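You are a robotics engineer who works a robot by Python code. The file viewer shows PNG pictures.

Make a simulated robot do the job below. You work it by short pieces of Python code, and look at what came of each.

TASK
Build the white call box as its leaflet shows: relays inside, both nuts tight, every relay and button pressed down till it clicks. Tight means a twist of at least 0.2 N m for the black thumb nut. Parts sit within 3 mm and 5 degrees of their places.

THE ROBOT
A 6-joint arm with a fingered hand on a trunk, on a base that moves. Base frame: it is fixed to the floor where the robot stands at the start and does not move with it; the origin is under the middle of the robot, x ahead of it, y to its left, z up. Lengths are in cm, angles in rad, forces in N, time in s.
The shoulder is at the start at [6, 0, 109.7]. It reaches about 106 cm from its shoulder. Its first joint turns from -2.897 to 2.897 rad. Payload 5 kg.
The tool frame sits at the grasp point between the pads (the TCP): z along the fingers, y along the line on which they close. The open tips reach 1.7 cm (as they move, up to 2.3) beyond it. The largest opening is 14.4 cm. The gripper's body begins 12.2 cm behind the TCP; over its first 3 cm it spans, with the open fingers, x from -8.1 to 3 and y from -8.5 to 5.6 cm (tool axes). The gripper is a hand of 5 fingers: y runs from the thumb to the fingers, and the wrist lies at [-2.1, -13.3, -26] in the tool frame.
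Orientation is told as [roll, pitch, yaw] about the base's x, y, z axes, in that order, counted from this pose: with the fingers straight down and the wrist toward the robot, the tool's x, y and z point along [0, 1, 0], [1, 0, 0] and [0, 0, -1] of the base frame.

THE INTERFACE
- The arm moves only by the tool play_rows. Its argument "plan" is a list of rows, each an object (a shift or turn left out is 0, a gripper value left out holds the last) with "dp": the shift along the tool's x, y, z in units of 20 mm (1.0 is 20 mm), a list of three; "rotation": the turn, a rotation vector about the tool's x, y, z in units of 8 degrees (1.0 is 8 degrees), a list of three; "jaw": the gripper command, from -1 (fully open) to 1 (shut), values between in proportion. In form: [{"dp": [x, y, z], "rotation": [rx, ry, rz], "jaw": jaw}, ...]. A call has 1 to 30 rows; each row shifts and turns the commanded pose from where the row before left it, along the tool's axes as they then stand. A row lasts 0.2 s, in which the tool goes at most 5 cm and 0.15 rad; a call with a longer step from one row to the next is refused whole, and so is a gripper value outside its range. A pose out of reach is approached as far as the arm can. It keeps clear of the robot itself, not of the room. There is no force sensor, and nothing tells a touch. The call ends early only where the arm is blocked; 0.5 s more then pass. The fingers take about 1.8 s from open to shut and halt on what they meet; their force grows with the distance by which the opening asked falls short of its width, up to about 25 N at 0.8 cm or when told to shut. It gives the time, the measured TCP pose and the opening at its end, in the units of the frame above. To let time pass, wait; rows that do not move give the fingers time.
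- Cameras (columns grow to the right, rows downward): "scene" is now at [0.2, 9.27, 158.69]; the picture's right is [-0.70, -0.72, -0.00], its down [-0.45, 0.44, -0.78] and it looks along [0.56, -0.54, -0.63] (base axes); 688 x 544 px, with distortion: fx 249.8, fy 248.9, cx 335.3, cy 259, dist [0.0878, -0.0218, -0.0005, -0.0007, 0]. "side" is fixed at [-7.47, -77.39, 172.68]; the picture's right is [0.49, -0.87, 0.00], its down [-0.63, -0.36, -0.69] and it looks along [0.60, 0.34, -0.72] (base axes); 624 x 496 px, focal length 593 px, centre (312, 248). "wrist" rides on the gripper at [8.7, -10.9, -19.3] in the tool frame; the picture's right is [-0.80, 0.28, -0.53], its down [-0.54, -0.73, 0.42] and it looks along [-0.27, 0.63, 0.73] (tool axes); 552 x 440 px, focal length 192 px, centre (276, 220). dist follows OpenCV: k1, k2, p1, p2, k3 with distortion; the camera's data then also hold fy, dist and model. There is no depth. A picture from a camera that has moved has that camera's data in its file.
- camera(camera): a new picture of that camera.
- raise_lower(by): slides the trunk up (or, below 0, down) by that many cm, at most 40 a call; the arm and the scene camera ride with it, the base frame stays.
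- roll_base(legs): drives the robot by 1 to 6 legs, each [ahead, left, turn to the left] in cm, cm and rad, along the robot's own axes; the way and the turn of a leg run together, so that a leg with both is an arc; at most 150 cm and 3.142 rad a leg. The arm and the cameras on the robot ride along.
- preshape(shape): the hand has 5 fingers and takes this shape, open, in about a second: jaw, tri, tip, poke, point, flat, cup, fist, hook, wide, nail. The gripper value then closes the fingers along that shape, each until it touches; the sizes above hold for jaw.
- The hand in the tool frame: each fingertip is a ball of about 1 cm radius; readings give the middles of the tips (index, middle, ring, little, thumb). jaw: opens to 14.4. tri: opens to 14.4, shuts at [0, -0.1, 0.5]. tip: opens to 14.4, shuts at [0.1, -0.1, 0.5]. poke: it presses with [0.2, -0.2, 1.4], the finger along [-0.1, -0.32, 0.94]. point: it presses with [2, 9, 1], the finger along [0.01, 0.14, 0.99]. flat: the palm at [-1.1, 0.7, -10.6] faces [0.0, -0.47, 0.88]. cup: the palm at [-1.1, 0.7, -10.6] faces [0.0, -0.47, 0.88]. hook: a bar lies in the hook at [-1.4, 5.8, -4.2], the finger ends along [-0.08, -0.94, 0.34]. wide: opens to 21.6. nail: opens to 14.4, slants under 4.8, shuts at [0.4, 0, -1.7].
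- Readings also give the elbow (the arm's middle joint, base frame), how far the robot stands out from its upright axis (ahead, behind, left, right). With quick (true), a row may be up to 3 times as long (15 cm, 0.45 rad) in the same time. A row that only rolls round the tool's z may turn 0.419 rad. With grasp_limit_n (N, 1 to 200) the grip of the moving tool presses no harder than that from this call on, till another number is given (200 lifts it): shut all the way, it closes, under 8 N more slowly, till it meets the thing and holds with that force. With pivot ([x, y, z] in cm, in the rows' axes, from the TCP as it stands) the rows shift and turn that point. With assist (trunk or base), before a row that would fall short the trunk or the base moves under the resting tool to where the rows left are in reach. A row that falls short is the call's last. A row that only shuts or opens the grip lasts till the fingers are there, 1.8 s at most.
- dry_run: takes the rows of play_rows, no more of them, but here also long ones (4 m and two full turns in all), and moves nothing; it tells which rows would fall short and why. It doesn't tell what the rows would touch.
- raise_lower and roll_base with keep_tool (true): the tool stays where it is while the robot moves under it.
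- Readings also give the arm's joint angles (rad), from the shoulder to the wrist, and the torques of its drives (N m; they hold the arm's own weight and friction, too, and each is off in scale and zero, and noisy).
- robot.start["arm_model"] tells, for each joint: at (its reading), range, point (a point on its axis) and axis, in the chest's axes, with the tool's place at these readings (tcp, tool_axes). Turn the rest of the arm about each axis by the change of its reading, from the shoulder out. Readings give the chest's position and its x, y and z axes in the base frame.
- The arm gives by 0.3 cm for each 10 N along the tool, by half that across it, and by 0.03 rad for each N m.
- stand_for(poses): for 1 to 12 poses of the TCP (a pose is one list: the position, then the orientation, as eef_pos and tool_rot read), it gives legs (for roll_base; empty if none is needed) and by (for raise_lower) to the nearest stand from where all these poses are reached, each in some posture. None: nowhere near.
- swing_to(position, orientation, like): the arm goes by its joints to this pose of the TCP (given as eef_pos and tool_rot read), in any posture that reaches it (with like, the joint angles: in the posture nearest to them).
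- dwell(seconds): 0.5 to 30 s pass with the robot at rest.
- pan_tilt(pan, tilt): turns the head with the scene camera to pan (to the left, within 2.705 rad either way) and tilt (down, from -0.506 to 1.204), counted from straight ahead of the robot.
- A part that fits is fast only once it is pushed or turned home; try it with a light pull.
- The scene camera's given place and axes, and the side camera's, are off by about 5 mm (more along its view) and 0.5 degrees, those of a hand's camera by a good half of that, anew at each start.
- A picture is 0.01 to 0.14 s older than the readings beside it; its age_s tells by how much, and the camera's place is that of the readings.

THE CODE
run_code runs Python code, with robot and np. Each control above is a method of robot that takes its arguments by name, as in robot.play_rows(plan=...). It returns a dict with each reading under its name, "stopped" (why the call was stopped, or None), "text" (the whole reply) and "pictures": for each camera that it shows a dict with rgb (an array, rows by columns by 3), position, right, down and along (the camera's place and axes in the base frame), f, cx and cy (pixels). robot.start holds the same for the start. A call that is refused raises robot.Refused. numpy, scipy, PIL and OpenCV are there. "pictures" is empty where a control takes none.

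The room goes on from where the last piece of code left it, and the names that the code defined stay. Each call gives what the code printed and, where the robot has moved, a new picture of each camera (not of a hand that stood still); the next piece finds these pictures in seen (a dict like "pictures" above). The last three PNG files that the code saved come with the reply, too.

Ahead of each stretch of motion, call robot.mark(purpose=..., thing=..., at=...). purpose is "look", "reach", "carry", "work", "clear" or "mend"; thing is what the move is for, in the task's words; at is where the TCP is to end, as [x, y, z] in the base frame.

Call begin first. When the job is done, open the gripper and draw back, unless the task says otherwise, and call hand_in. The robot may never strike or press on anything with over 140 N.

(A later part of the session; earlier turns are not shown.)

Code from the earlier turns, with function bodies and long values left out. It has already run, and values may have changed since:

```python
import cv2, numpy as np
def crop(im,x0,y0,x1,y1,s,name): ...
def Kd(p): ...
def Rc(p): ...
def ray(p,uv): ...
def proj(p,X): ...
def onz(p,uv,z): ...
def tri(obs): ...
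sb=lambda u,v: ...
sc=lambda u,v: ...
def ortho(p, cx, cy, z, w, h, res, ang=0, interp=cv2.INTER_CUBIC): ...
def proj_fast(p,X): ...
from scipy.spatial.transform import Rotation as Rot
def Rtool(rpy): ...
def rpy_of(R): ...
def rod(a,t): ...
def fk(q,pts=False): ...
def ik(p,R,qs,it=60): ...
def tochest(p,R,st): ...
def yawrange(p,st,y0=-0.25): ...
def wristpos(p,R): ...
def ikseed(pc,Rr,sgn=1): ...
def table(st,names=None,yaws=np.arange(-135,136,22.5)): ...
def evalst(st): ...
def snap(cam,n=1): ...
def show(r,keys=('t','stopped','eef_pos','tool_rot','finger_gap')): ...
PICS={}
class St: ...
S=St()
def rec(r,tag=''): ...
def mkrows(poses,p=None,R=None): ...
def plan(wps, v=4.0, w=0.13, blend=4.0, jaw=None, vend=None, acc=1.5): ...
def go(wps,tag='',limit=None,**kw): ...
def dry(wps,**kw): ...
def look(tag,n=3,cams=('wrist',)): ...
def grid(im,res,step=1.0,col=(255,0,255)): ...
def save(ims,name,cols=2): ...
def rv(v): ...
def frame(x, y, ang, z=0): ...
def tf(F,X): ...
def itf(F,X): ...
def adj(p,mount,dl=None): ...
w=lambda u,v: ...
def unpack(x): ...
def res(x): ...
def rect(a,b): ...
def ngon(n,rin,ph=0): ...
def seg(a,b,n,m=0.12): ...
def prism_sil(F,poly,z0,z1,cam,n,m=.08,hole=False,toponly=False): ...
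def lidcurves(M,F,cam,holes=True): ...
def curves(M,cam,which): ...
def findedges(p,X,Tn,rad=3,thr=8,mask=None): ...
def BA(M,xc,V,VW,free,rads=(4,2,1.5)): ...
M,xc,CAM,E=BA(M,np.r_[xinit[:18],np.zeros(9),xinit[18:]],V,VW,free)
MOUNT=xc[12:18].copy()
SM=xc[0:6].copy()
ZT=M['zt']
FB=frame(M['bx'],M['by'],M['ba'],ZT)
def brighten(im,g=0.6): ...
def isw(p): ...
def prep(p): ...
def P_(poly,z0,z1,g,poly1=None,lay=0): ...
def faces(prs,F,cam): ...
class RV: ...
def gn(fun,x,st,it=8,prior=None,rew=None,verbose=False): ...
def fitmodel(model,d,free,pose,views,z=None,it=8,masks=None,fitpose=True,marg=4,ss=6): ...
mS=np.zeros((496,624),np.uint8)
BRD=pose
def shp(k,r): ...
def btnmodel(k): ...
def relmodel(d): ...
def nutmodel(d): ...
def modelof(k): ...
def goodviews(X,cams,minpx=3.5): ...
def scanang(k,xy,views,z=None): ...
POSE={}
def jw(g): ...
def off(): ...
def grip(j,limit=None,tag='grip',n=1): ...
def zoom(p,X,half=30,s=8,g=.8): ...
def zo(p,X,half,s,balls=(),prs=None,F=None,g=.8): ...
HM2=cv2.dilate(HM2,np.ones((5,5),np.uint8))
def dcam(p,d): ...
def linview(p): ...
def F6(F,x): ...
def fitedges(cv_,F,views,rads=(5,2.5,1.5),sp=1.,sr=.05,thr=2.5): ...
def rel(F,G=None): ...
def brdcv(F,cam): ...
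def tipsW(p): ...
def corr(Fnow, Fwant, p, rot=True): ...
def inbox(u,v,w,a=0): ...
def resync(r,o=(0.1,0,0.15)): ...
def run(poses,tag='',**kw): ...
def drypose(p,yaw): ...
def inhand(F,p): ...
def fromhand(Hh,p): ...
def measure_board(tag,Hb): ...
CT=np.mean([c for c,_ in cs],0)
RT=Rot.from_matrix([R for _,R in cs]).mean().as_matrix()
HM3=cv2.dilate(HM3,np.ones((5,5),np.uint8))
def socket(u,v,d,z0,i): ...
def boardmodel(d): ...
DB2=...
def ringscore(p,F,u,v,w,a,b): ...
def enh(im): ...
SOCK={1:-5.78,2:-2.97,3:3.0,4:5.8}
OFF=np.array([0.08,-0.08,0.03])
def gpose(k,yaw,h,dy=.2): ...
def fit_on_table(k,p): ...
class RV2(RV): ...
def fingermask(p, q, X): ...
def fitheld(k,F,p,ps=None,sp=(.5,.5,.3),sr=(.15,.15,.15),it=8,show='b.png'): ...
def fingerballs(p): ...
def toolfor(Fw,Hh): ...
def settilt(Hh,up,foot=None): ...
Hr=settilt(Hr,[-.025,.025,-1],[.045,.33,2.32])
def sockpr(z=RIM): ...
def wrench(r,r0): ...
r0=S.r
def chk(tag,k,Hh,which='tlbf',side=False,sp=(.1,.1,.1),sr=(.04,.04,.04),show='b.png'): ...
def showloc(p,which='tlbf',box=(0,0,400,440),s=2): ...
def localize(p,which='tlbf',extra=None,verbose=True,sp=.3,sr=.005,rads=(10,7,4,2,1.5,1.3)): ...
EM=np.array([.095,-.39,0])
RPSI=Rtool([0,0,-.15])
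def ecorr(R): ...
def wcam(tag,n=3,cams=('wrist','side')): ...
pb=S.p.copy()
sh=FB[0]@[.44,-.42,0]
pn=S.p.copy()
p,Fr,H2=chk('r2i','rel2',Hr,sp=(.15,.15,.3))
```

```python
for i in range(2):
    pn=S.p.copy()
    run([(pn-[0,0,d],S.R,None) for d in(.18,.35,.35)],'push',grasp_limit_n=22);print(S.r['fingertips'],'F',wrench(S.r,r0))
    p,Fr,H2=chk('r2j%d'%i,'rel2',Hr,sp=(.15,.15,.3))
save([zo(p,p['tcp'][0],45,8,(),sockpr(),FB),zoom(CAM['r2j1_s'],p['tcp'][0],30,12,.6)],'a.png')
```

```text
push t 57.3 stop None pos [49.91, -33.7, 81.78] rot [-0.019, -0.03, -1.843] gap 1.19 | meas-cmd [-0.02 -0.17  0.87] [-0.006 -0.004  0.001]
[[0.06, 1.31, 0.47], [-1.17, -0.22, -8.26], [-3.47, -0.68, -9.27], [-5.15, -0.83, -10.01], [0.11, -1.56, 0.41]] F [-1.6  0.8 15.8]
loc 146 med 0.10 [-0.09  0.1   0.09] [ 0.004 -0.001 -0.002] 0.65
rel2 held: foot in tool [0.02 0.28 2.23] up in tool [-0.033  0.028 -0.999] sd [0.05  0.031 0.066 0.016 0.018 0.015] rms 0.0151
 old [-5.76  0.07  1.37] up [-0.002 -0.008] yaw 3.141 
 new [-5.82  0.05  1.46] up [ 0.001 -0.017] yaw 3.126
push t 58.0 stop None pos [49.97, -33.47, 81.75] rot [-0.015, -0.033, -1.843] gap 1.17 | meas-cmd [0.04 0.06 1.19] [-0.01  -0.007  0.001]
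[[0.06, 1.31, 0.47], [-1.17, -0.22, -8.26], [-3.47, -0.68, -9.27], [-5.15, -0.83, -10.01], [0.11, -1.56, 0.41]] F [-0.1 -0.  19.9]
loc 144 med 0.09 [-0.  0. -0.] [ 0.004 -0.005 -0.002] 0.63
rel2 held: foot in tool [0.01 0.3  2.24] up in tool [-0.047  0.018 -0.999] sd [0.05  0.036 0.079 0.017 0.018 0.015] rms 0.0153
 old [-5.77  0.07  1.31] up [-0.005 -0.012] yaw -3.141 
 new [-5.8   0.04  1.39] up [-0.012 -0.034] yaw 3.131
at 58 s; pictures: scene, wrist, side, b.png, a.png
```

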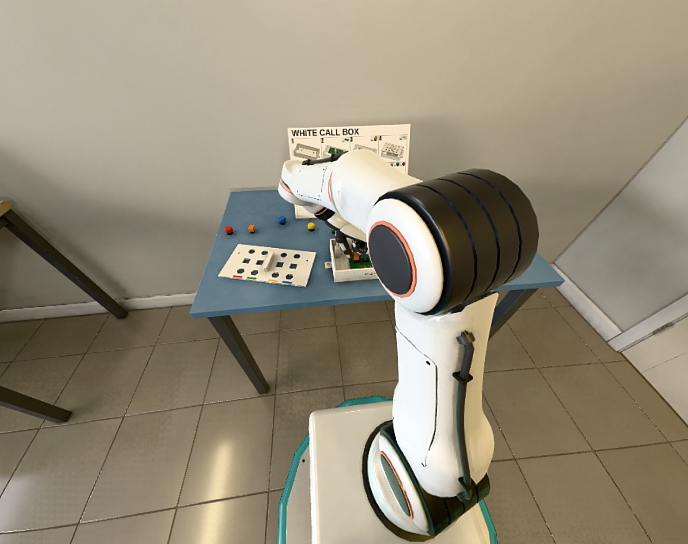

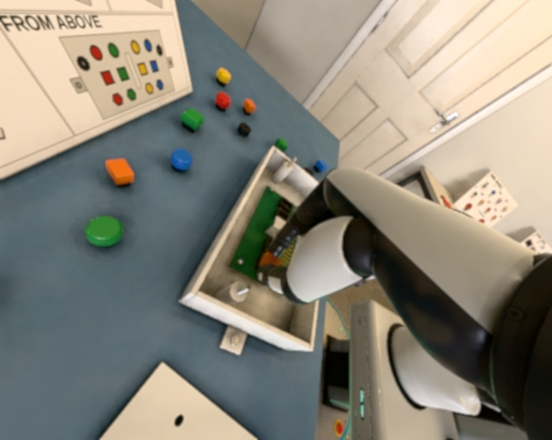

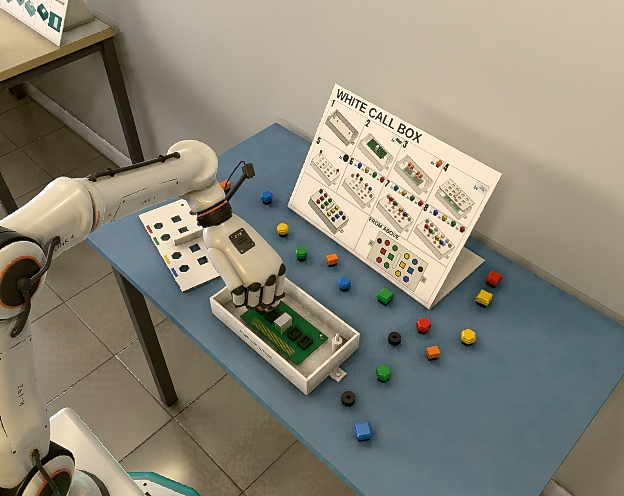

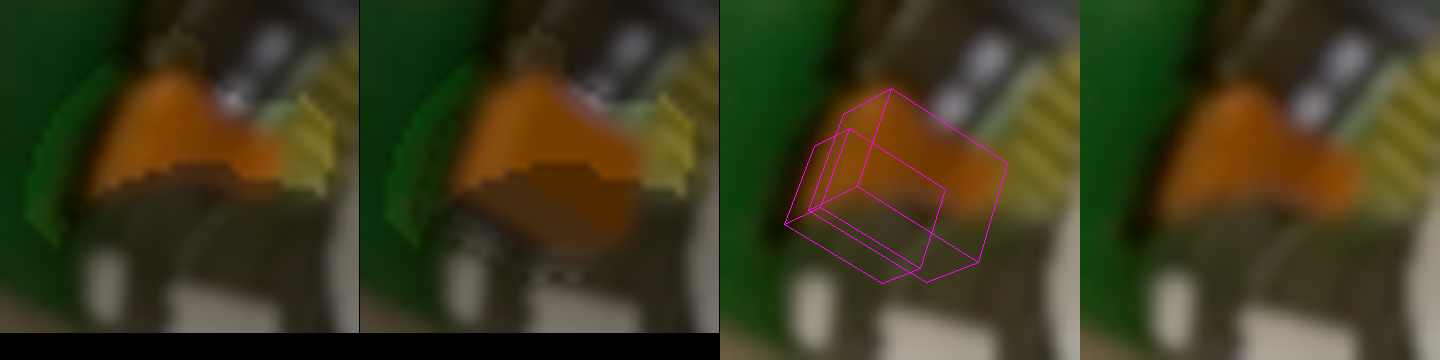

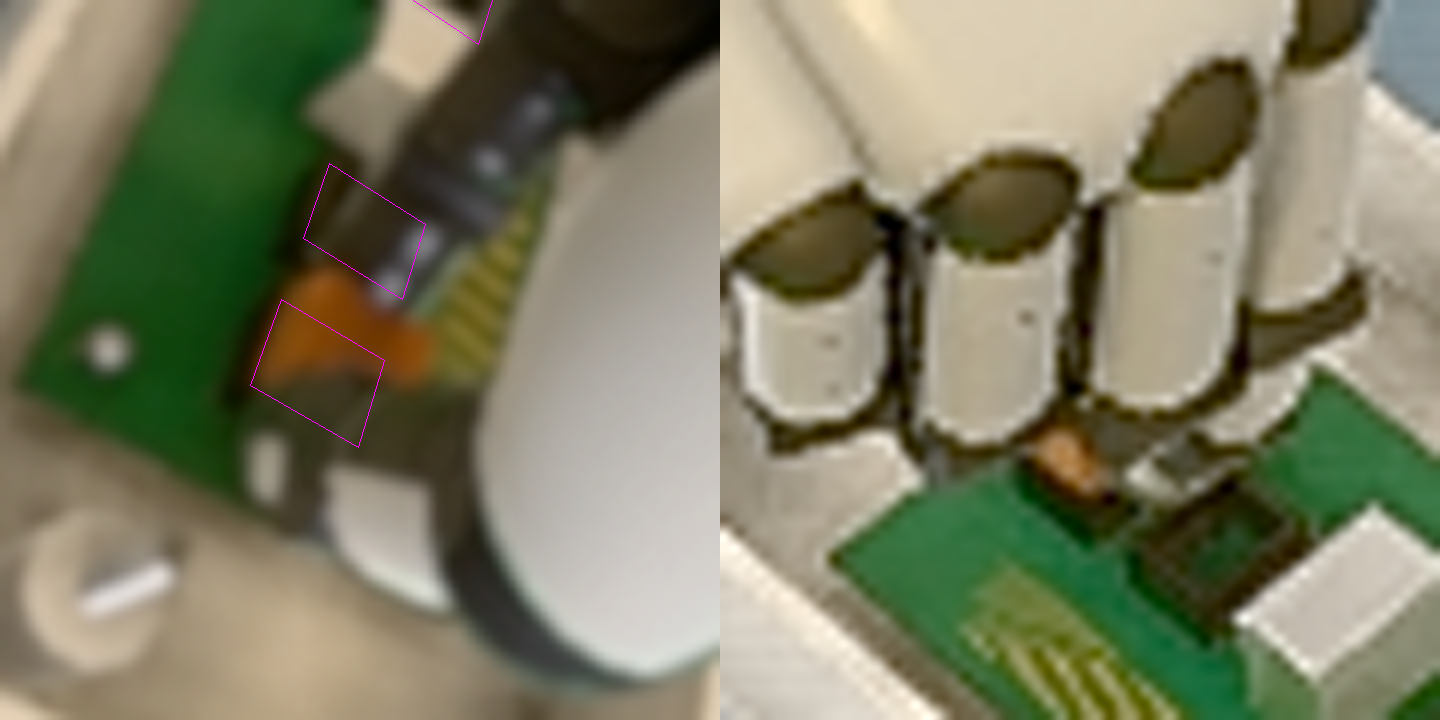

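```python
robot.mark(purpose='clear',thing='orange relay',at=[54,-30,87.5])
pn=S.p.copy()
run([(pn+[0,0,.45],S.R,None),(pn+[0,0,.85],S.R,None),(pn+[0,0,.85],S.R,jw(3.0))],'open')
go([(S.p+[0,0,4.5],None),((55,-32.5,88),-1.2)],v=3,w=.145,tag='up',jaw=jw(3.9),blend=2);print(S.r['fingertips'])
p=wcam('r2k',4);p['mask']=HM3;p=localize(p);CAM['r2k']=p
def fitplaced(k,F,views,sp=(.3,.3,.6),sr=(.05,.05,.1),show='b.png',nostem=True,masks=None):
    mo,d=modelof(k);pr=mo(d)
    if nostem and k[:3]!='nut': pr=pr[1:]
    def Fx(x): R=F[0]@rv(x[3:]);return (R,tf(F,[0,0,1.6])[0]+F[0]@x[:3]-R@[0,0,1.6])
    rs=[RV2(q,pr,F,marg=5 if isw(q) else 3) for q in views];rs=[r for r in rs if r.ok];x=np.zeros(6)
    fun=lambda x:np.concatenate([r.res(pr,Fx(x)) for r in rs]+[x/np.r_[sp,sr]*.1]);st=[.04]*3+[.025]*3
    for j in range(3):
        for r in rs:
            r.setbg(pr,Fx(x),4 if j==0 else 2)
            if j: r.rew(pr,Fx(x),.08)
        x,sd,rms=gn(fun,x,st,4)
    Fn=Fx(x);print(k,'placed',itf(FB,Fn[1])[0].round(2),'up',(FB[0].T@Fn[0][:,2])[:2].round(3),'yaw %.3f'%np.arctan2(*(FB[0].T@Fn[0][:,0])[1::-1]),'sd',sd[:3].round(3),'n',len(rs))
    if show: save([r.pic(pr,Fn,size=359) for r in rs],show)
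    return Fn
F1=fitplaced('rel2',inbox(SOCK[1],0,1.2),[p,CAM['r2k_s']])
X=tf(FB,[SOCK[1],0,2.5])[0];save([zoom(p,X,36,10,.6),zoom(CAM['r2k_s'],X,20,18,.6)],'a.png')
```

```text
open t 59.9 stop None pos [50.11, -33.19, 81.82] rot [-0.025, -0.025, -1.843] gap 3.32 | meas-cmd [0.18 0.34 0.41] [-0.     0.     0.001]
up t 62.3 stop None pos [54.91, -32.61, 88.07] rot [-0.001, 0.001, -1.202] gap 3.81 | meas-cmd [-0.09 -0.11  0.07] [ 0.001  0.001 -0.002]
[[0.02, 2.87, 0.59], [-1.26, -0.56, -6.73], [-3.48, -1.03, -7.74], [-5.18, -1.27, -8.72], [-0.02, -3.09, 0.38]]
loc 199 med 0.13 [-0.03  0.03 -0.07] [ 0.003 -0.005 -0.   ] 0.58
rel2 placed [-5.77  0.01  1.35] up [-0.034 -0.035] yaw -0.015 sd [0.029 0.022 0.045] n 1
at 62 s; pictures: scene, wrist, side, b.png, a.png
```

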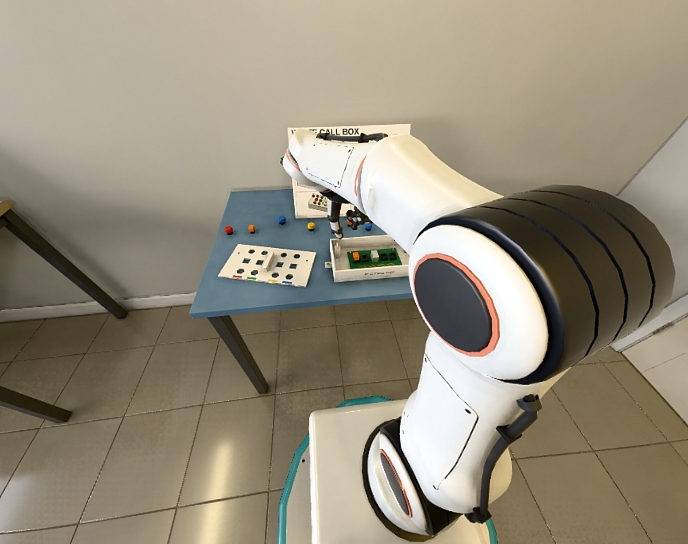

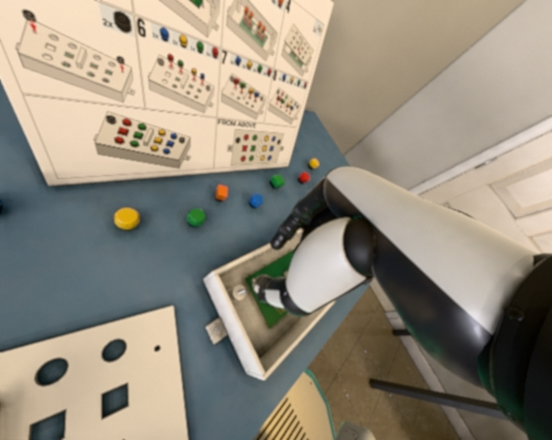

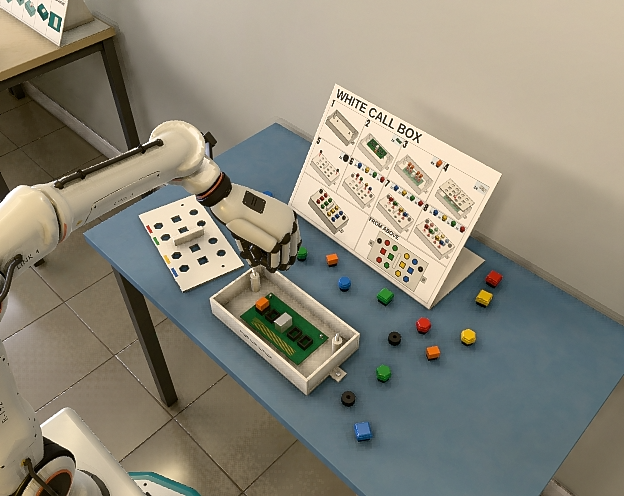

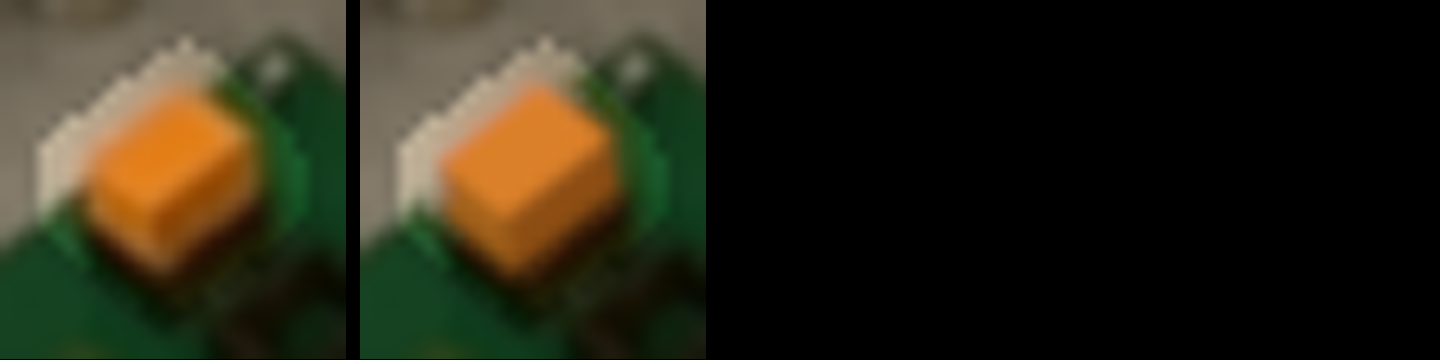

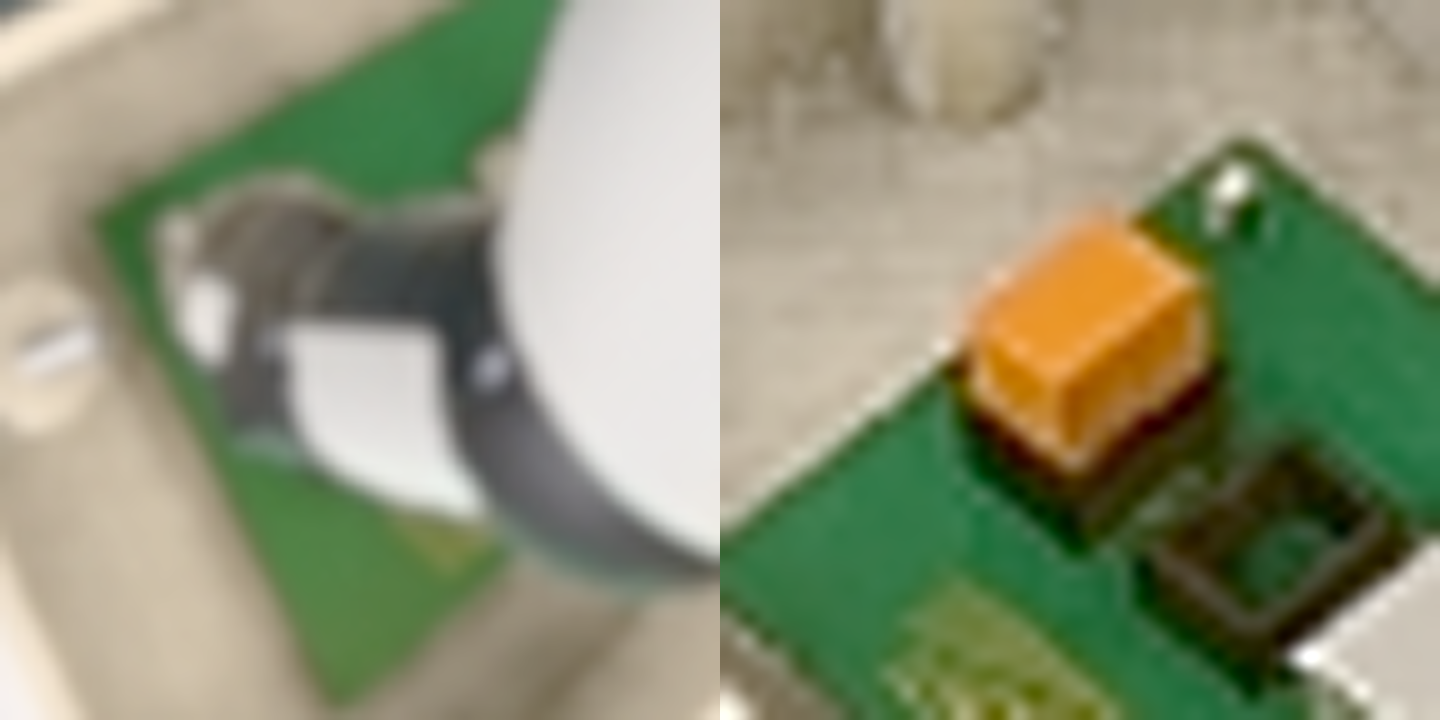

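```python
d=dict(DB2);d.update(dz=0,sv=0,so_h=1.05,so_a=1.,so_b=1.25,so_t=.35,s1=3.0,s2=5.8)
pose,e,sd,rms,ims=fitmodel(boardmodel,d,['dz','kh','ka','kb','L','W'],BRD,[CAM[k] for k in('w2','w3','w4','S0','b0')],masks=[None,None,None,mS,None],ss=4,marg=3)
print(pose,{k:round(float(e[k]),2) for k in('dz','kh','ka','kb','L','W')})
ims=[]
for k,c in(('rel1','w2'),('rel1','b9'),('rel1','b3'),('rel3','r2d'),('rel4','S0'),('rel3','S0'),('grnR','r2k'),('bluS','S0')):
    q=CAM[c];X=np.r_[POSE[k][:2],ZT+1];mo,d=modelof(k);ims+=[zoom(q,X,18 if isw(q) else 12,10 if isw(q) else 15,.55),zo(q,X,18 if isw(q) else 12,10 if isw(q) else 15,(),mo(d),frame(*POSE[k],ZT),g=.55)]
save(ims,'a.png',4)
```

```text
[ 91.165 -10.257  -0.033] {'dz': -0.06, 'kh': 2.38, 'ka': 0.85, 'kb': 1.52, 'L': 15.98, 'W': 8.45}
at 62 s; pictures: a.png
```

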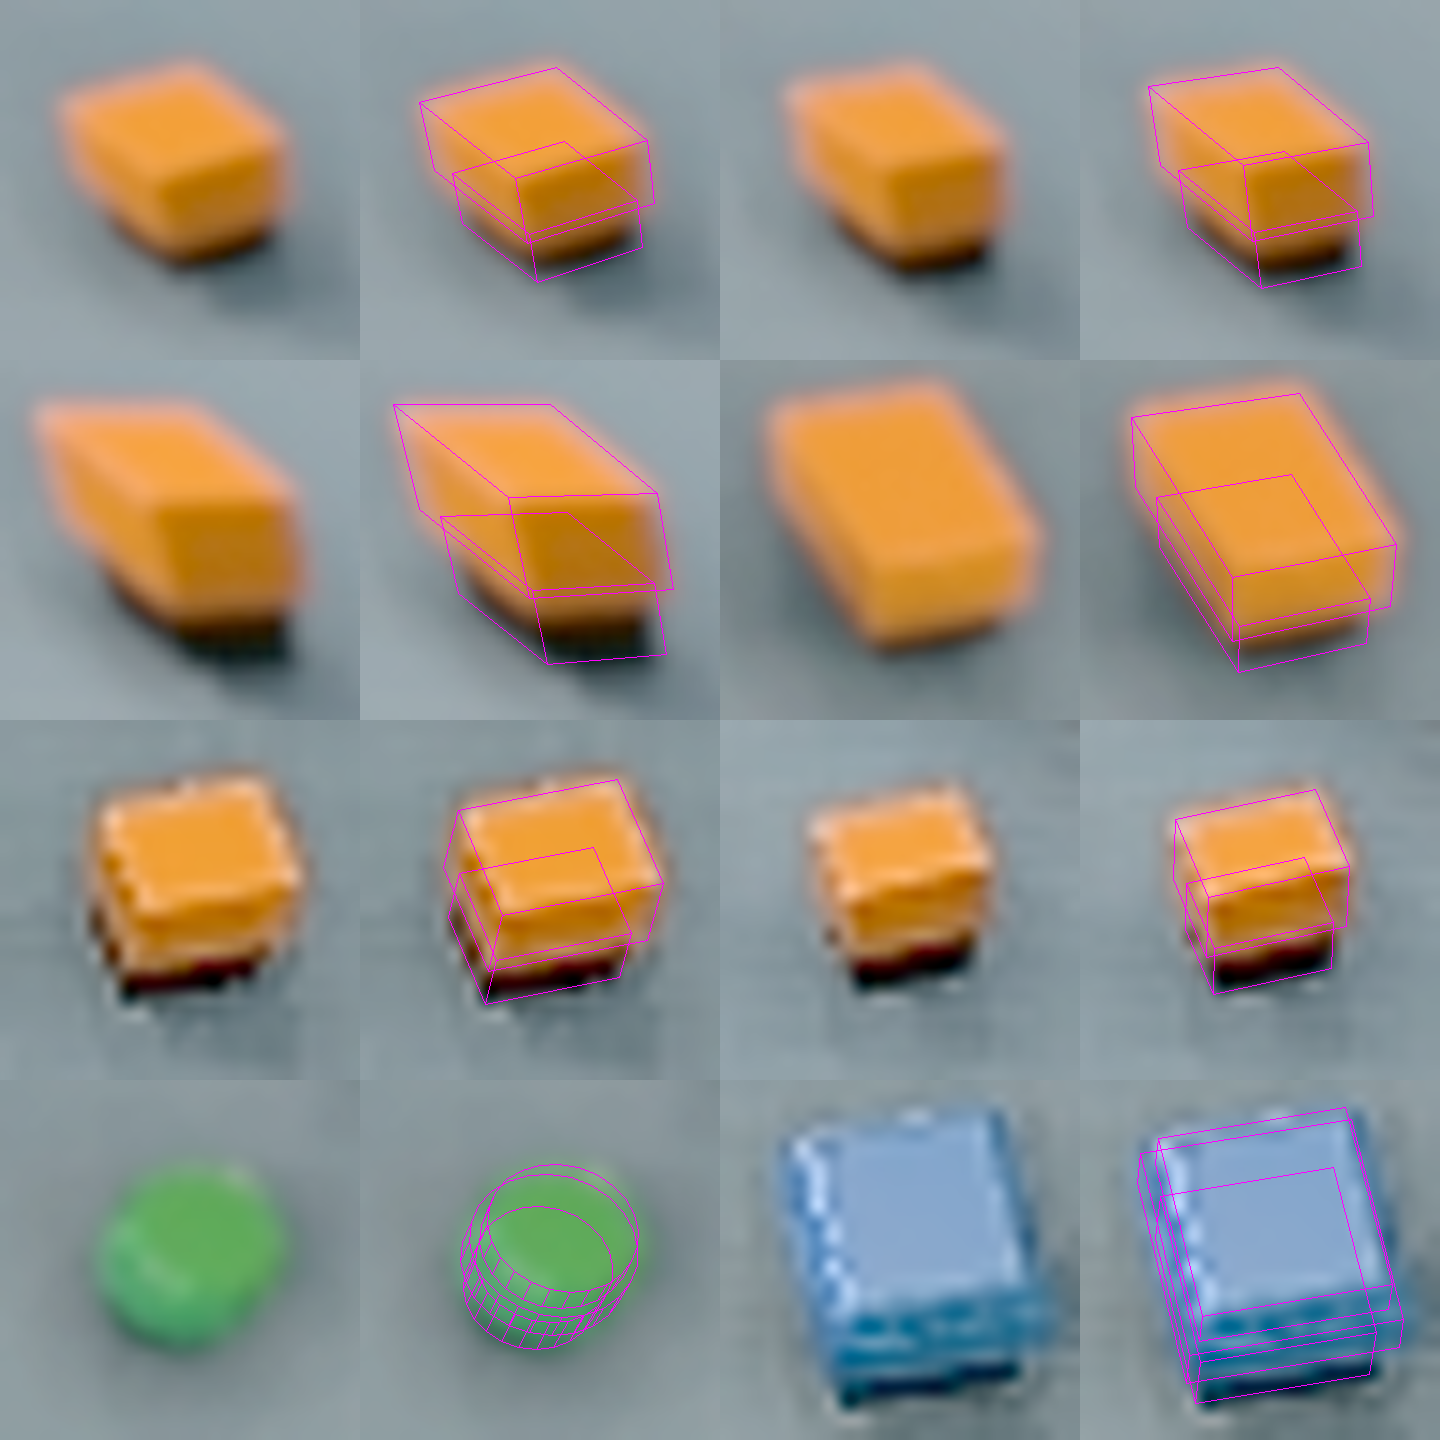

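```python
def cmdpos(g,R): return np.array(g,float)-OFF-ecorr(R)
PIN=np.array([.06,.33])
def gpose(k,yaw,h):
    R=Rtool([0,0,yaw]);return np.r_[POSE[k][:2],ZT+h]-R[:,:2]@PIN,R
WHICH='tlbf'
def thing(k): return {'rel':'orange relay','nut':'black thumb nut'}.get(k[:3]) or {'red':'red','grn':'green','yel':'yellow','blu':'blue'}[k[:3]]+' '+{'R':'round','S':'square','H':'hexagon'}[k[-1]]+' button'
def approach(k,yaw,via,h=2.3,gap=None,v=3.8):
    g,Rg=gpose(k,yaw,h);c=cmdpos(g,Rg);robot.mark(purpose='reach',thing=thing(k),at=list(map(float,g)))
    S.bad=False;go(list(via)+[(c+[0,0,4],Rg),(c,Rg)],v=v,w=.145,tag='to '+k,blend=3,jaw=None if gap is None else jw(gap))
    p=wcam(k+'a');p['mask']=HM3;p=localize(p,WHICH);CAM[k+'a']=p
    mo,d=modelof(k);q=dict(p);q['mask']=fingermask(p,p,g+[0,0,-.7])
    pose,e,sd,rms,im=fitmodel(mo,d,[],POSE[k],[q],marg=3);t,R=p['tcp'];L=R.T@(np.r_[pose[:2],ZT]-t)
    print(k,'pose',pose,'was',POSE[k],'in tool',L.round(2),'dyaw',round(pose[2]-POSE[k][2],3),'tool yaw %.3f'%rpy_of(R)[2])
    save([zo(p,t,30,12,(),mo(d),frame(*pose,ZT)),zoom(CAM[k+'a_s'],t,24,15)],'a.png')
    S.part=k;S.pose=pose;S.L=L;S.h=h;S.pa=p;return L
def close(k,limit=12,gap=3.0,dyaw=0,fit=True):
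    p=S.pa;t,R=p['tcp'];d=R@(S.L-np.r_[PIN,S.h]);Rn=rv([0,0,dyaw])@S.R
    run([(S.p+d,Rn,jw(gap)),(S.p+d,Rn,1)],'close',grasp_limit_n=limit);print(S.r['fingertips'][0],S.r['fingertips'][4])
    p=wcam(k+'b');p['mask']=HM2;p=localize(p,WHICH);CAM[k+'b']=p
    F,Hh=fitheld(k,frame(*S.pose,ZT),p,None,sp=(.3,.3,.05),sr=(.06,.06,.15));print(' foot z',(F[1][2]-ZT).round(2));S.H=Hh;return Hh
L=approach('rel1',POSE['rel1'][2],[((68,-14,87),-0.55)],gap=4.0)
```

```text
to rel1 t 65.5 stop None pos [76.87, -5.73, 80.53] rot [-0.005, -0.002, -0.339] gap 3.85 | meas-cmd [-0.03 -0.09  0.03] [-0.005 -0.    -0.001]
loc 143 med 0.17 [ 0.17  0.01 -0.15] [-0.004 -0.003 -0.   ] 0.59
rel1 pose [77.269 -5.632 -0.349] was [77.35  -5.703 -0.338] in tool [0.1  0.23 2.11] dyaw -0.011 tool yaw -0.338
at 65 s; pictures: scene, wrist, side, a.png
```

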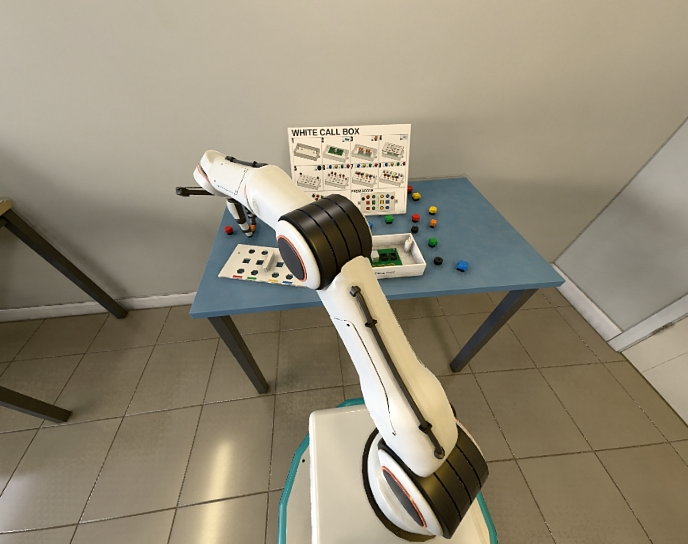

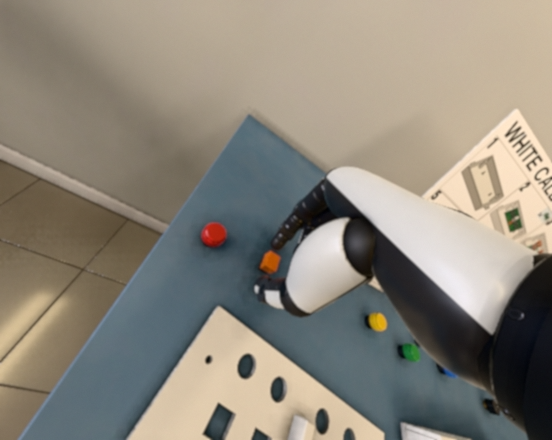

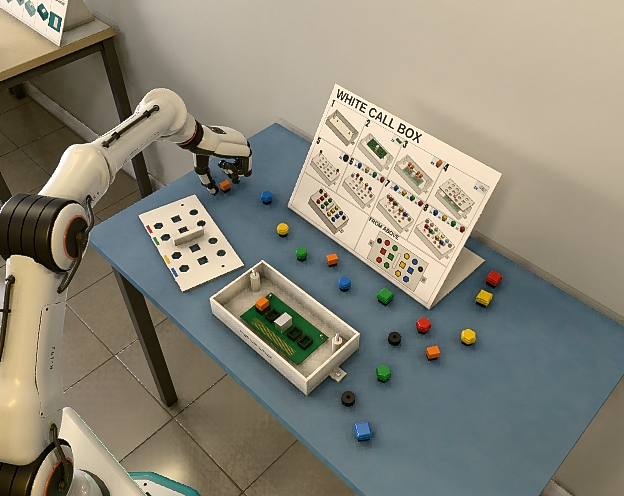

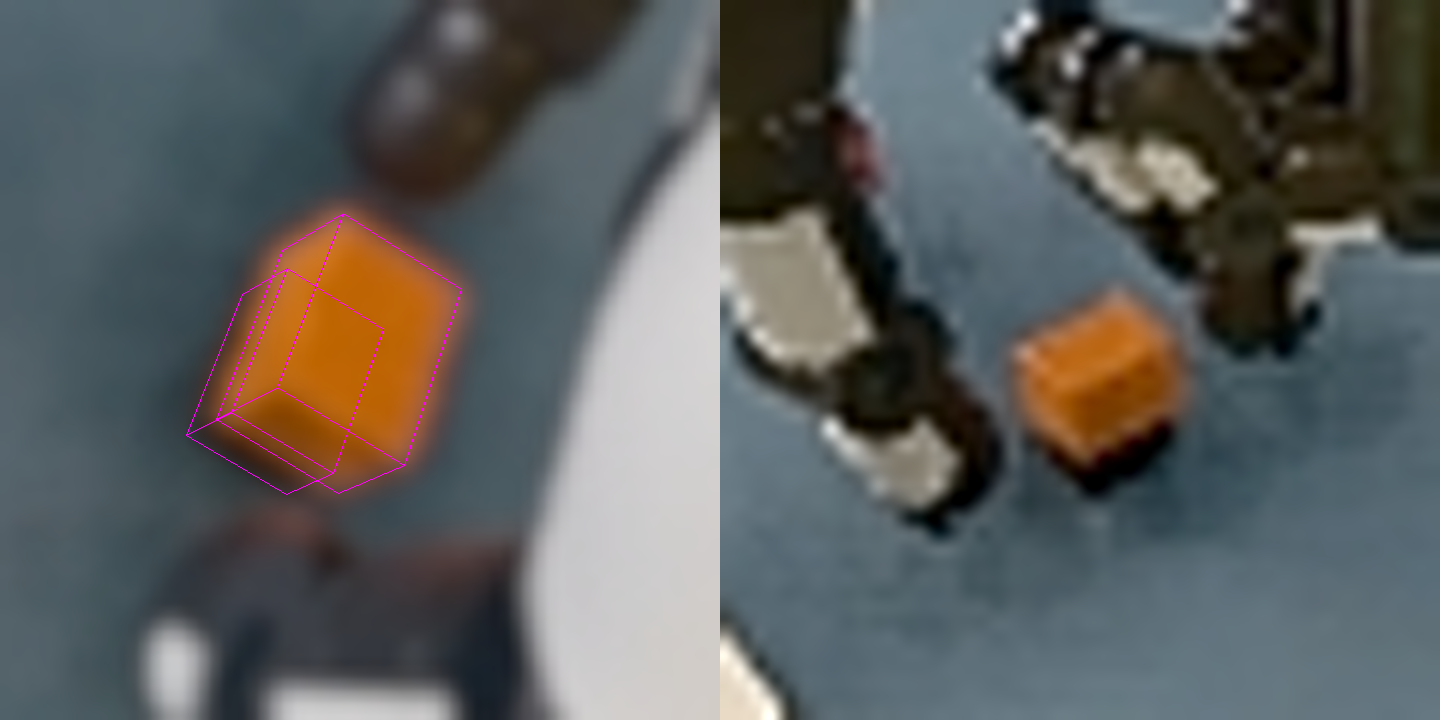

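```python
def flat(Hh,keep=.5):
    up=Hh[0][:,2];return settilt(Hh,[up[0]*keep,up[1]*keep,-1])
def carry(k,Fw,via,zsafe,side=True,v=3.8,which=None):
    g,Rg=toolfor(Fw,flat(S.H));c=cmdpos(g,Rg);robot.mark(purpose='carry',thing=thing(k),at=list(map(float,g)));S.bad=False
    go([(np.r_[S.p[:2],S.p[2]+4],None)]+list(via)+[(np.r_[c[:2],zsafe],Rg),(c,Rg)],v=v,w=.145,blend=3,tag='carry');print(S.r['fingertips'][0],S.r['fingertips'][4]);S.r0=S.r
    S.p1,S.F,S.H2=chk(k+'c',k,S.H,which or WHICH,side=side,sp=(.15,.15,.1),sr=(.05,.05,.06));S.Fw=Fw
    print(' error (u,v)',(FB[0].T@(S.F[1]-Fw[1]))[:2].round(2))
close('rel1',limit=16,gap=3.2)
carry('rel1',inbox(SOCK[2],0,2.8),[((68,-14,87.5),-0.3)],87.5)
```

```text
close t 67.3 stop None pos [76.78, -5.71, 80.79] rot [-0.005, -0.002, -0.339] gap 1.35 | meas-cmd [-0.04 -0.15  0.1 ] [-0.005 -0.    -0.001]
[0.1, 1.66, 0.54] [-0.05, -1.98, 0.35]
loc 145 med 0.13 [ 0.08 -0.03 -0.21] [-0.005 -0.004  0.   ] 0.57
rel1 held: foot in tool [ 0.15 -0.02  2.32] up in tool [-0.053  0.018 -0.998] sd [0.012 0.017 0.023 0.017 0.012 0.009] rms 0.0125
 foot z -0.0
carry t 71.5 stop None pos [49.58, -36.49, 83.39] rot [-0.03, -0.012, -0.3] gap 1.28 | meas-cmd [-0.02 -0.1   0.07] [-0.004 -0.002  0.002]
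[0.1, 1.66, 0.54] [-0.05, -1.98, 0.35]
loc 271 med 0.11 [ 0.02 -0.09 -0.08] [ 0.001 -0.002  0.001] 0.62
rel1 held: foot in tool [0.03 0.05 2.5 ] up in tool [-0.034  0.058 -0.998] sd [0.004 0.008 0.009 0.01  0.009 0.007] rms 0.0173
 old [-2.97 -0.03  2.87] up [0.025 0.004] yaw 0.003 
 new [-2.84  0.04  2.7 ] up [0.007 0.045] yaw -0.004
 error (u,v) [0.13 0.04]
at 72 s; pictures: scene, wrist, side, b.png
```

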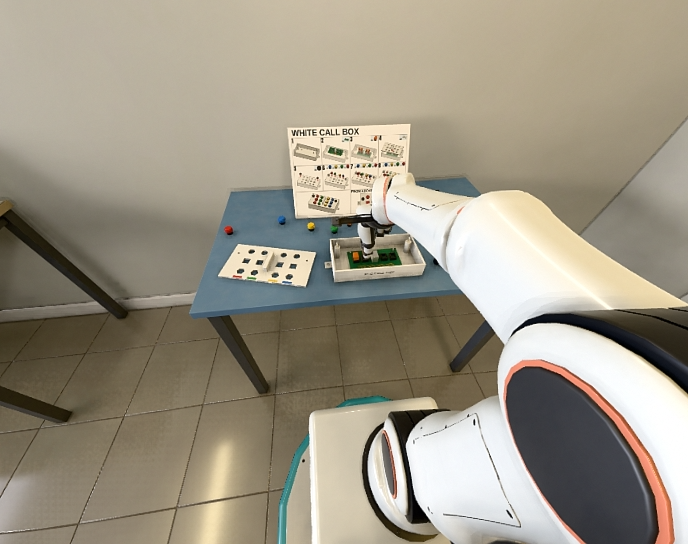

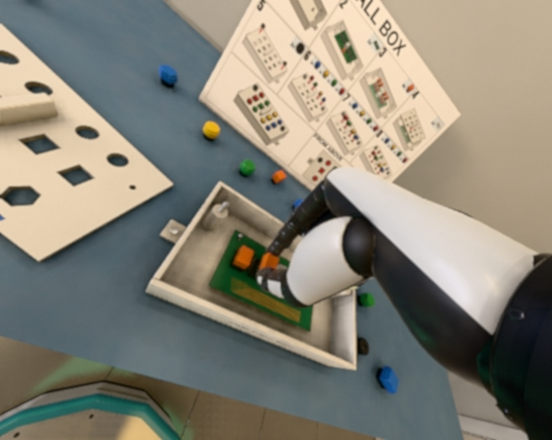

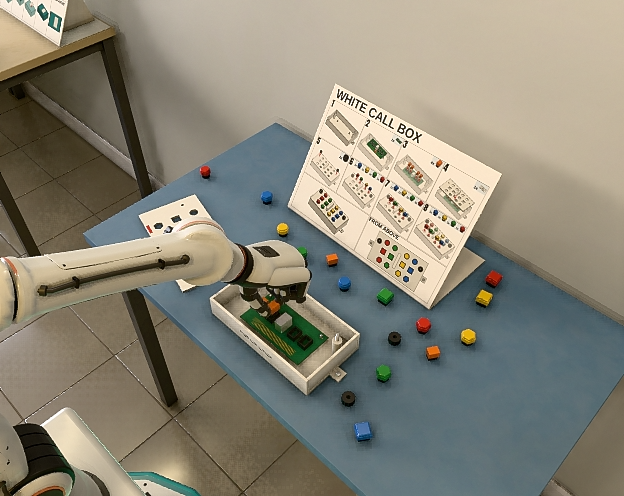

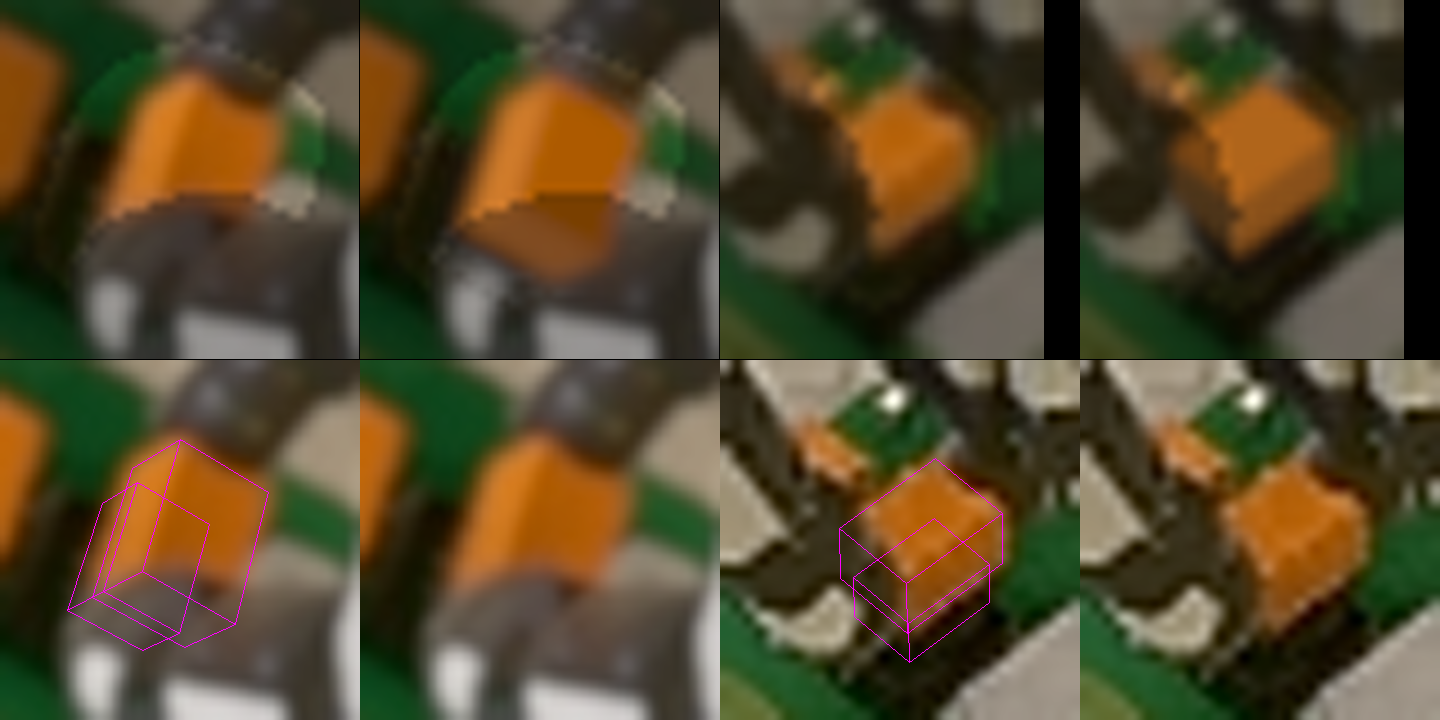

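```python
import functools
localize.__defaults__=('tlbf',None,True,.1,.005,(7,4,2,1.5,1.3))
def insert(k,zto,zfree,tilt=.5,tag='d',side=True):
    F=S.F;up=F[0][:,2];Fw=S.Fw
    yawerr=Rot.from_matrix(Fw[0]@F[0].T).as_rotvec()[2] if (k[-1]!='R' and k[:3]!='nut') else 0
    D=rv(np.cross(up,[0,0,1])*tilt+[0,0,yawerr]);t=S.p1['tcp'][0]
    foot=np.r_[Fw[1][:2],F[1][2]];pn=S.p+(foot+D@(t-F[1])-t);Rn=D@S.R;z0=F[1][2]-ZT
    zs=[(z0+zfree)/2,zfree]+list(np.linspace(zfree,zto,int(np.ceil((zfree-zto)/.25))+1)[1:])+[zto]
    robot.mark(purpose='work',thing=thing(k),at=list(map(float,pn-[0,0,z0-zto])))
    run([(pn-[0,0,z0-z],Rn,None) for z in zs],'insert');print('F',wrench(S.r,S.r0),S.r['fingertips'][0])
    S.p1,S.F,H2=chk(k+tag,k,S.H2,WHICH,side=side,sp=(.1,.1,.15))
insert('rel1',1.65,2.4)
```

```text
insert t 72.8 stop None pos [49.57, -36.34, 82.54] rot [-0.032, -0.029, -0.299] gap 1.25 | meas-cmd [ 0.02 -0.1   0.27] [-0.002  0.003 -0.001]
F [-1.6  1.6  4.4] [0.11, 1.49, 0.61]
loc 267 med 0.10 [ 0.08 -0.03 -0.17] [ 0.001 -0.002  0.001] 0.63
rel1 held: foot in tool [0.09 0.02 2.45] up in tool [-0.056  0.066 -0.996] sd [0.005 0.01  0.011 0.01  0.009 0.007] rms 0.0208
 old [-2.94 -0.03  1.8 ] up [0.005 0.028] yaw -0.004 
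 new [-3.01 -0.06  1.85] up [0.027 0.035] yaw -0.011
at 73 s; pictures: scene, wrist, side, b.png
```

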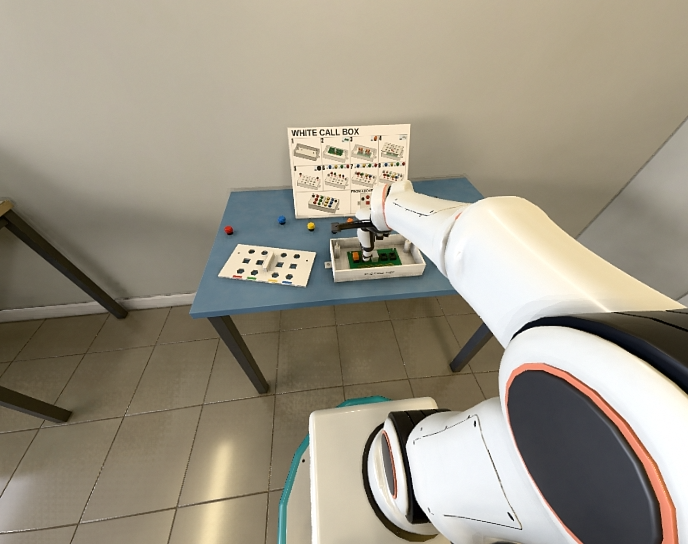

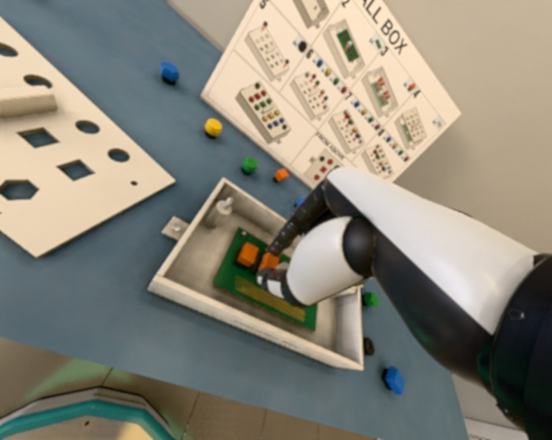

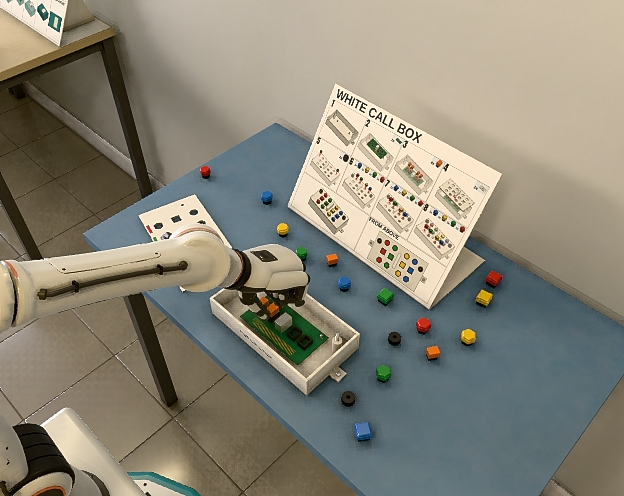

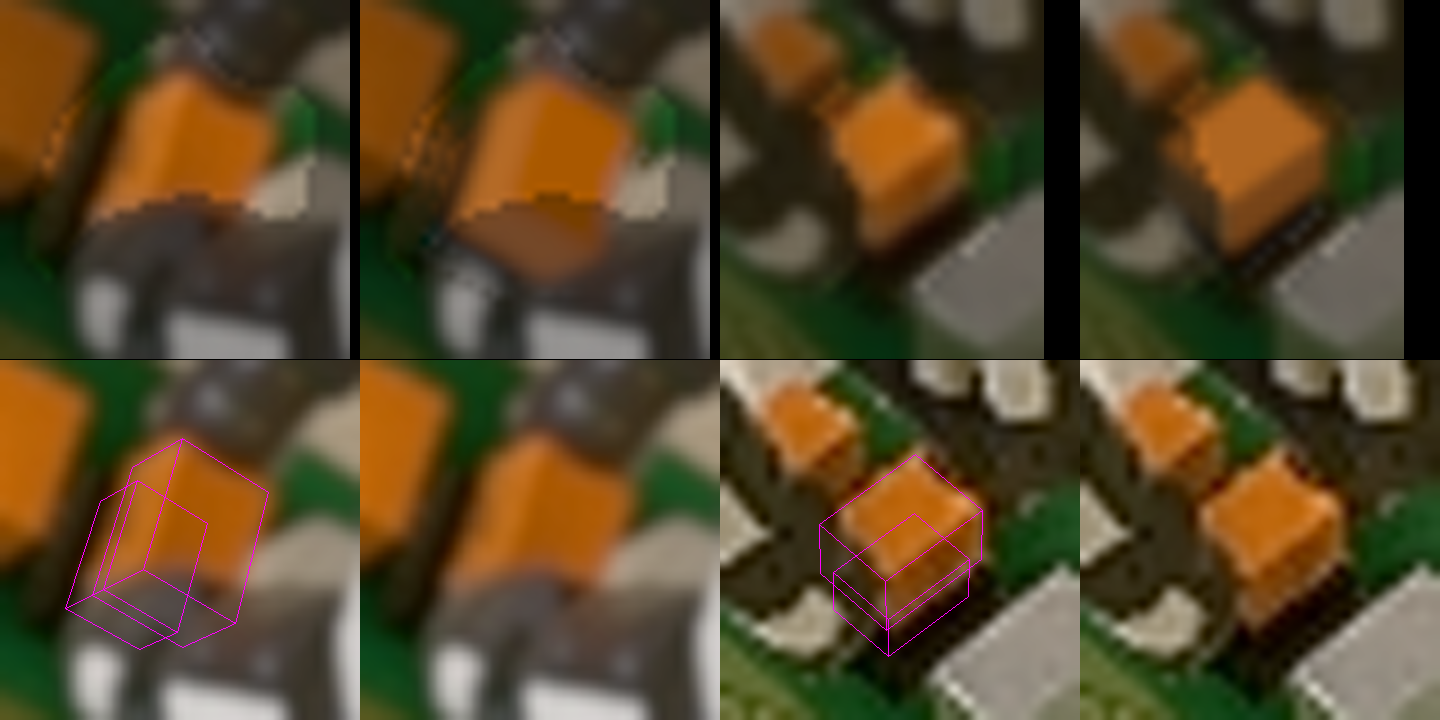

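```python
def push(k,d,tag,side=True,limit=None):
    pn=S.p.copy();n=int(np.ceil(d/.25))
    run([(pn-[0,0,x],S.R,None) for x in list(np.linspace(0,d,n+1)[1:])+[d]],'push',**({} if limit is None else {'grasp_limit_n':limit}));print('F',wrench(S.r,S.r0),S.r['fingertips'][0],S.r['fingertips'][4])
    S.p1,S.F,H2=chk(k+tag,k,S.H2,WHICH,side=side,sp=(.1,.1,.2))
push('rel1',.7,'e')
push('rel1',.6,'f')
```

```text
push t 73.8 stop None pos [49.6, -36.31, 82.08] rot [-0.032, -0.031, -0.299] gap 1.27 | meas-cmd [ 0.05 -0.07  0.51] [-0.003  0.001 -0.001]
F [-2.8  1.   8.8] [0.11, 1.49, 0.61] [0.05, -2.08, 0.34]
loc 264 med 0.11 [-0.03 -0.02 -0.05] [-0.    -0.001  0.002] 0.6
rel1 held: foot in tool [0.34 0.32 2.88] up in tool [-0.052  0.011 -0.999] sd [0.006 0.01  0.01  0.01  0.006 0.007] rms 0.0255
 old [-2.98 -0.02  1.3 ] up [0.004 0.027] yaw -0.004 
 new [-3.27  0.28  0.92] up [ 0.02  -0.021] yaw -0.021
push t 74.8 stop None pos [49.49, -36.31, 81.79] rot [-0.032, -0.033, -0.298] gap 1.28 | meas-cmd [-0.06 -0.07  0.82] [-0.003 -0.001 -0.   ]
F [-4.3 -0.2 13.5] [0.11, 1.49, 0.61] [0.05, -2.08, 0.34]
loc 266 med 0.11 [-0.06  0.12 -0.12] [0.001 0.    0.001] 0.62
rel1 held: foot in tool [0.27 0.58 2.92] up in tool [-0.067 -0.097 -0.993] sd [0.006 0.011 0.015 0.012 0.006 0.009] rms 0.0290
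 old [-2.96  0.01  1.07] up [0.004 0.024] yaw -0.004 
 new [-3.16  0.56  0.66] up [ 0.031 -0.132] yaw -0.002
at 75 s; pictures: scene, wrist, side, b.png
```

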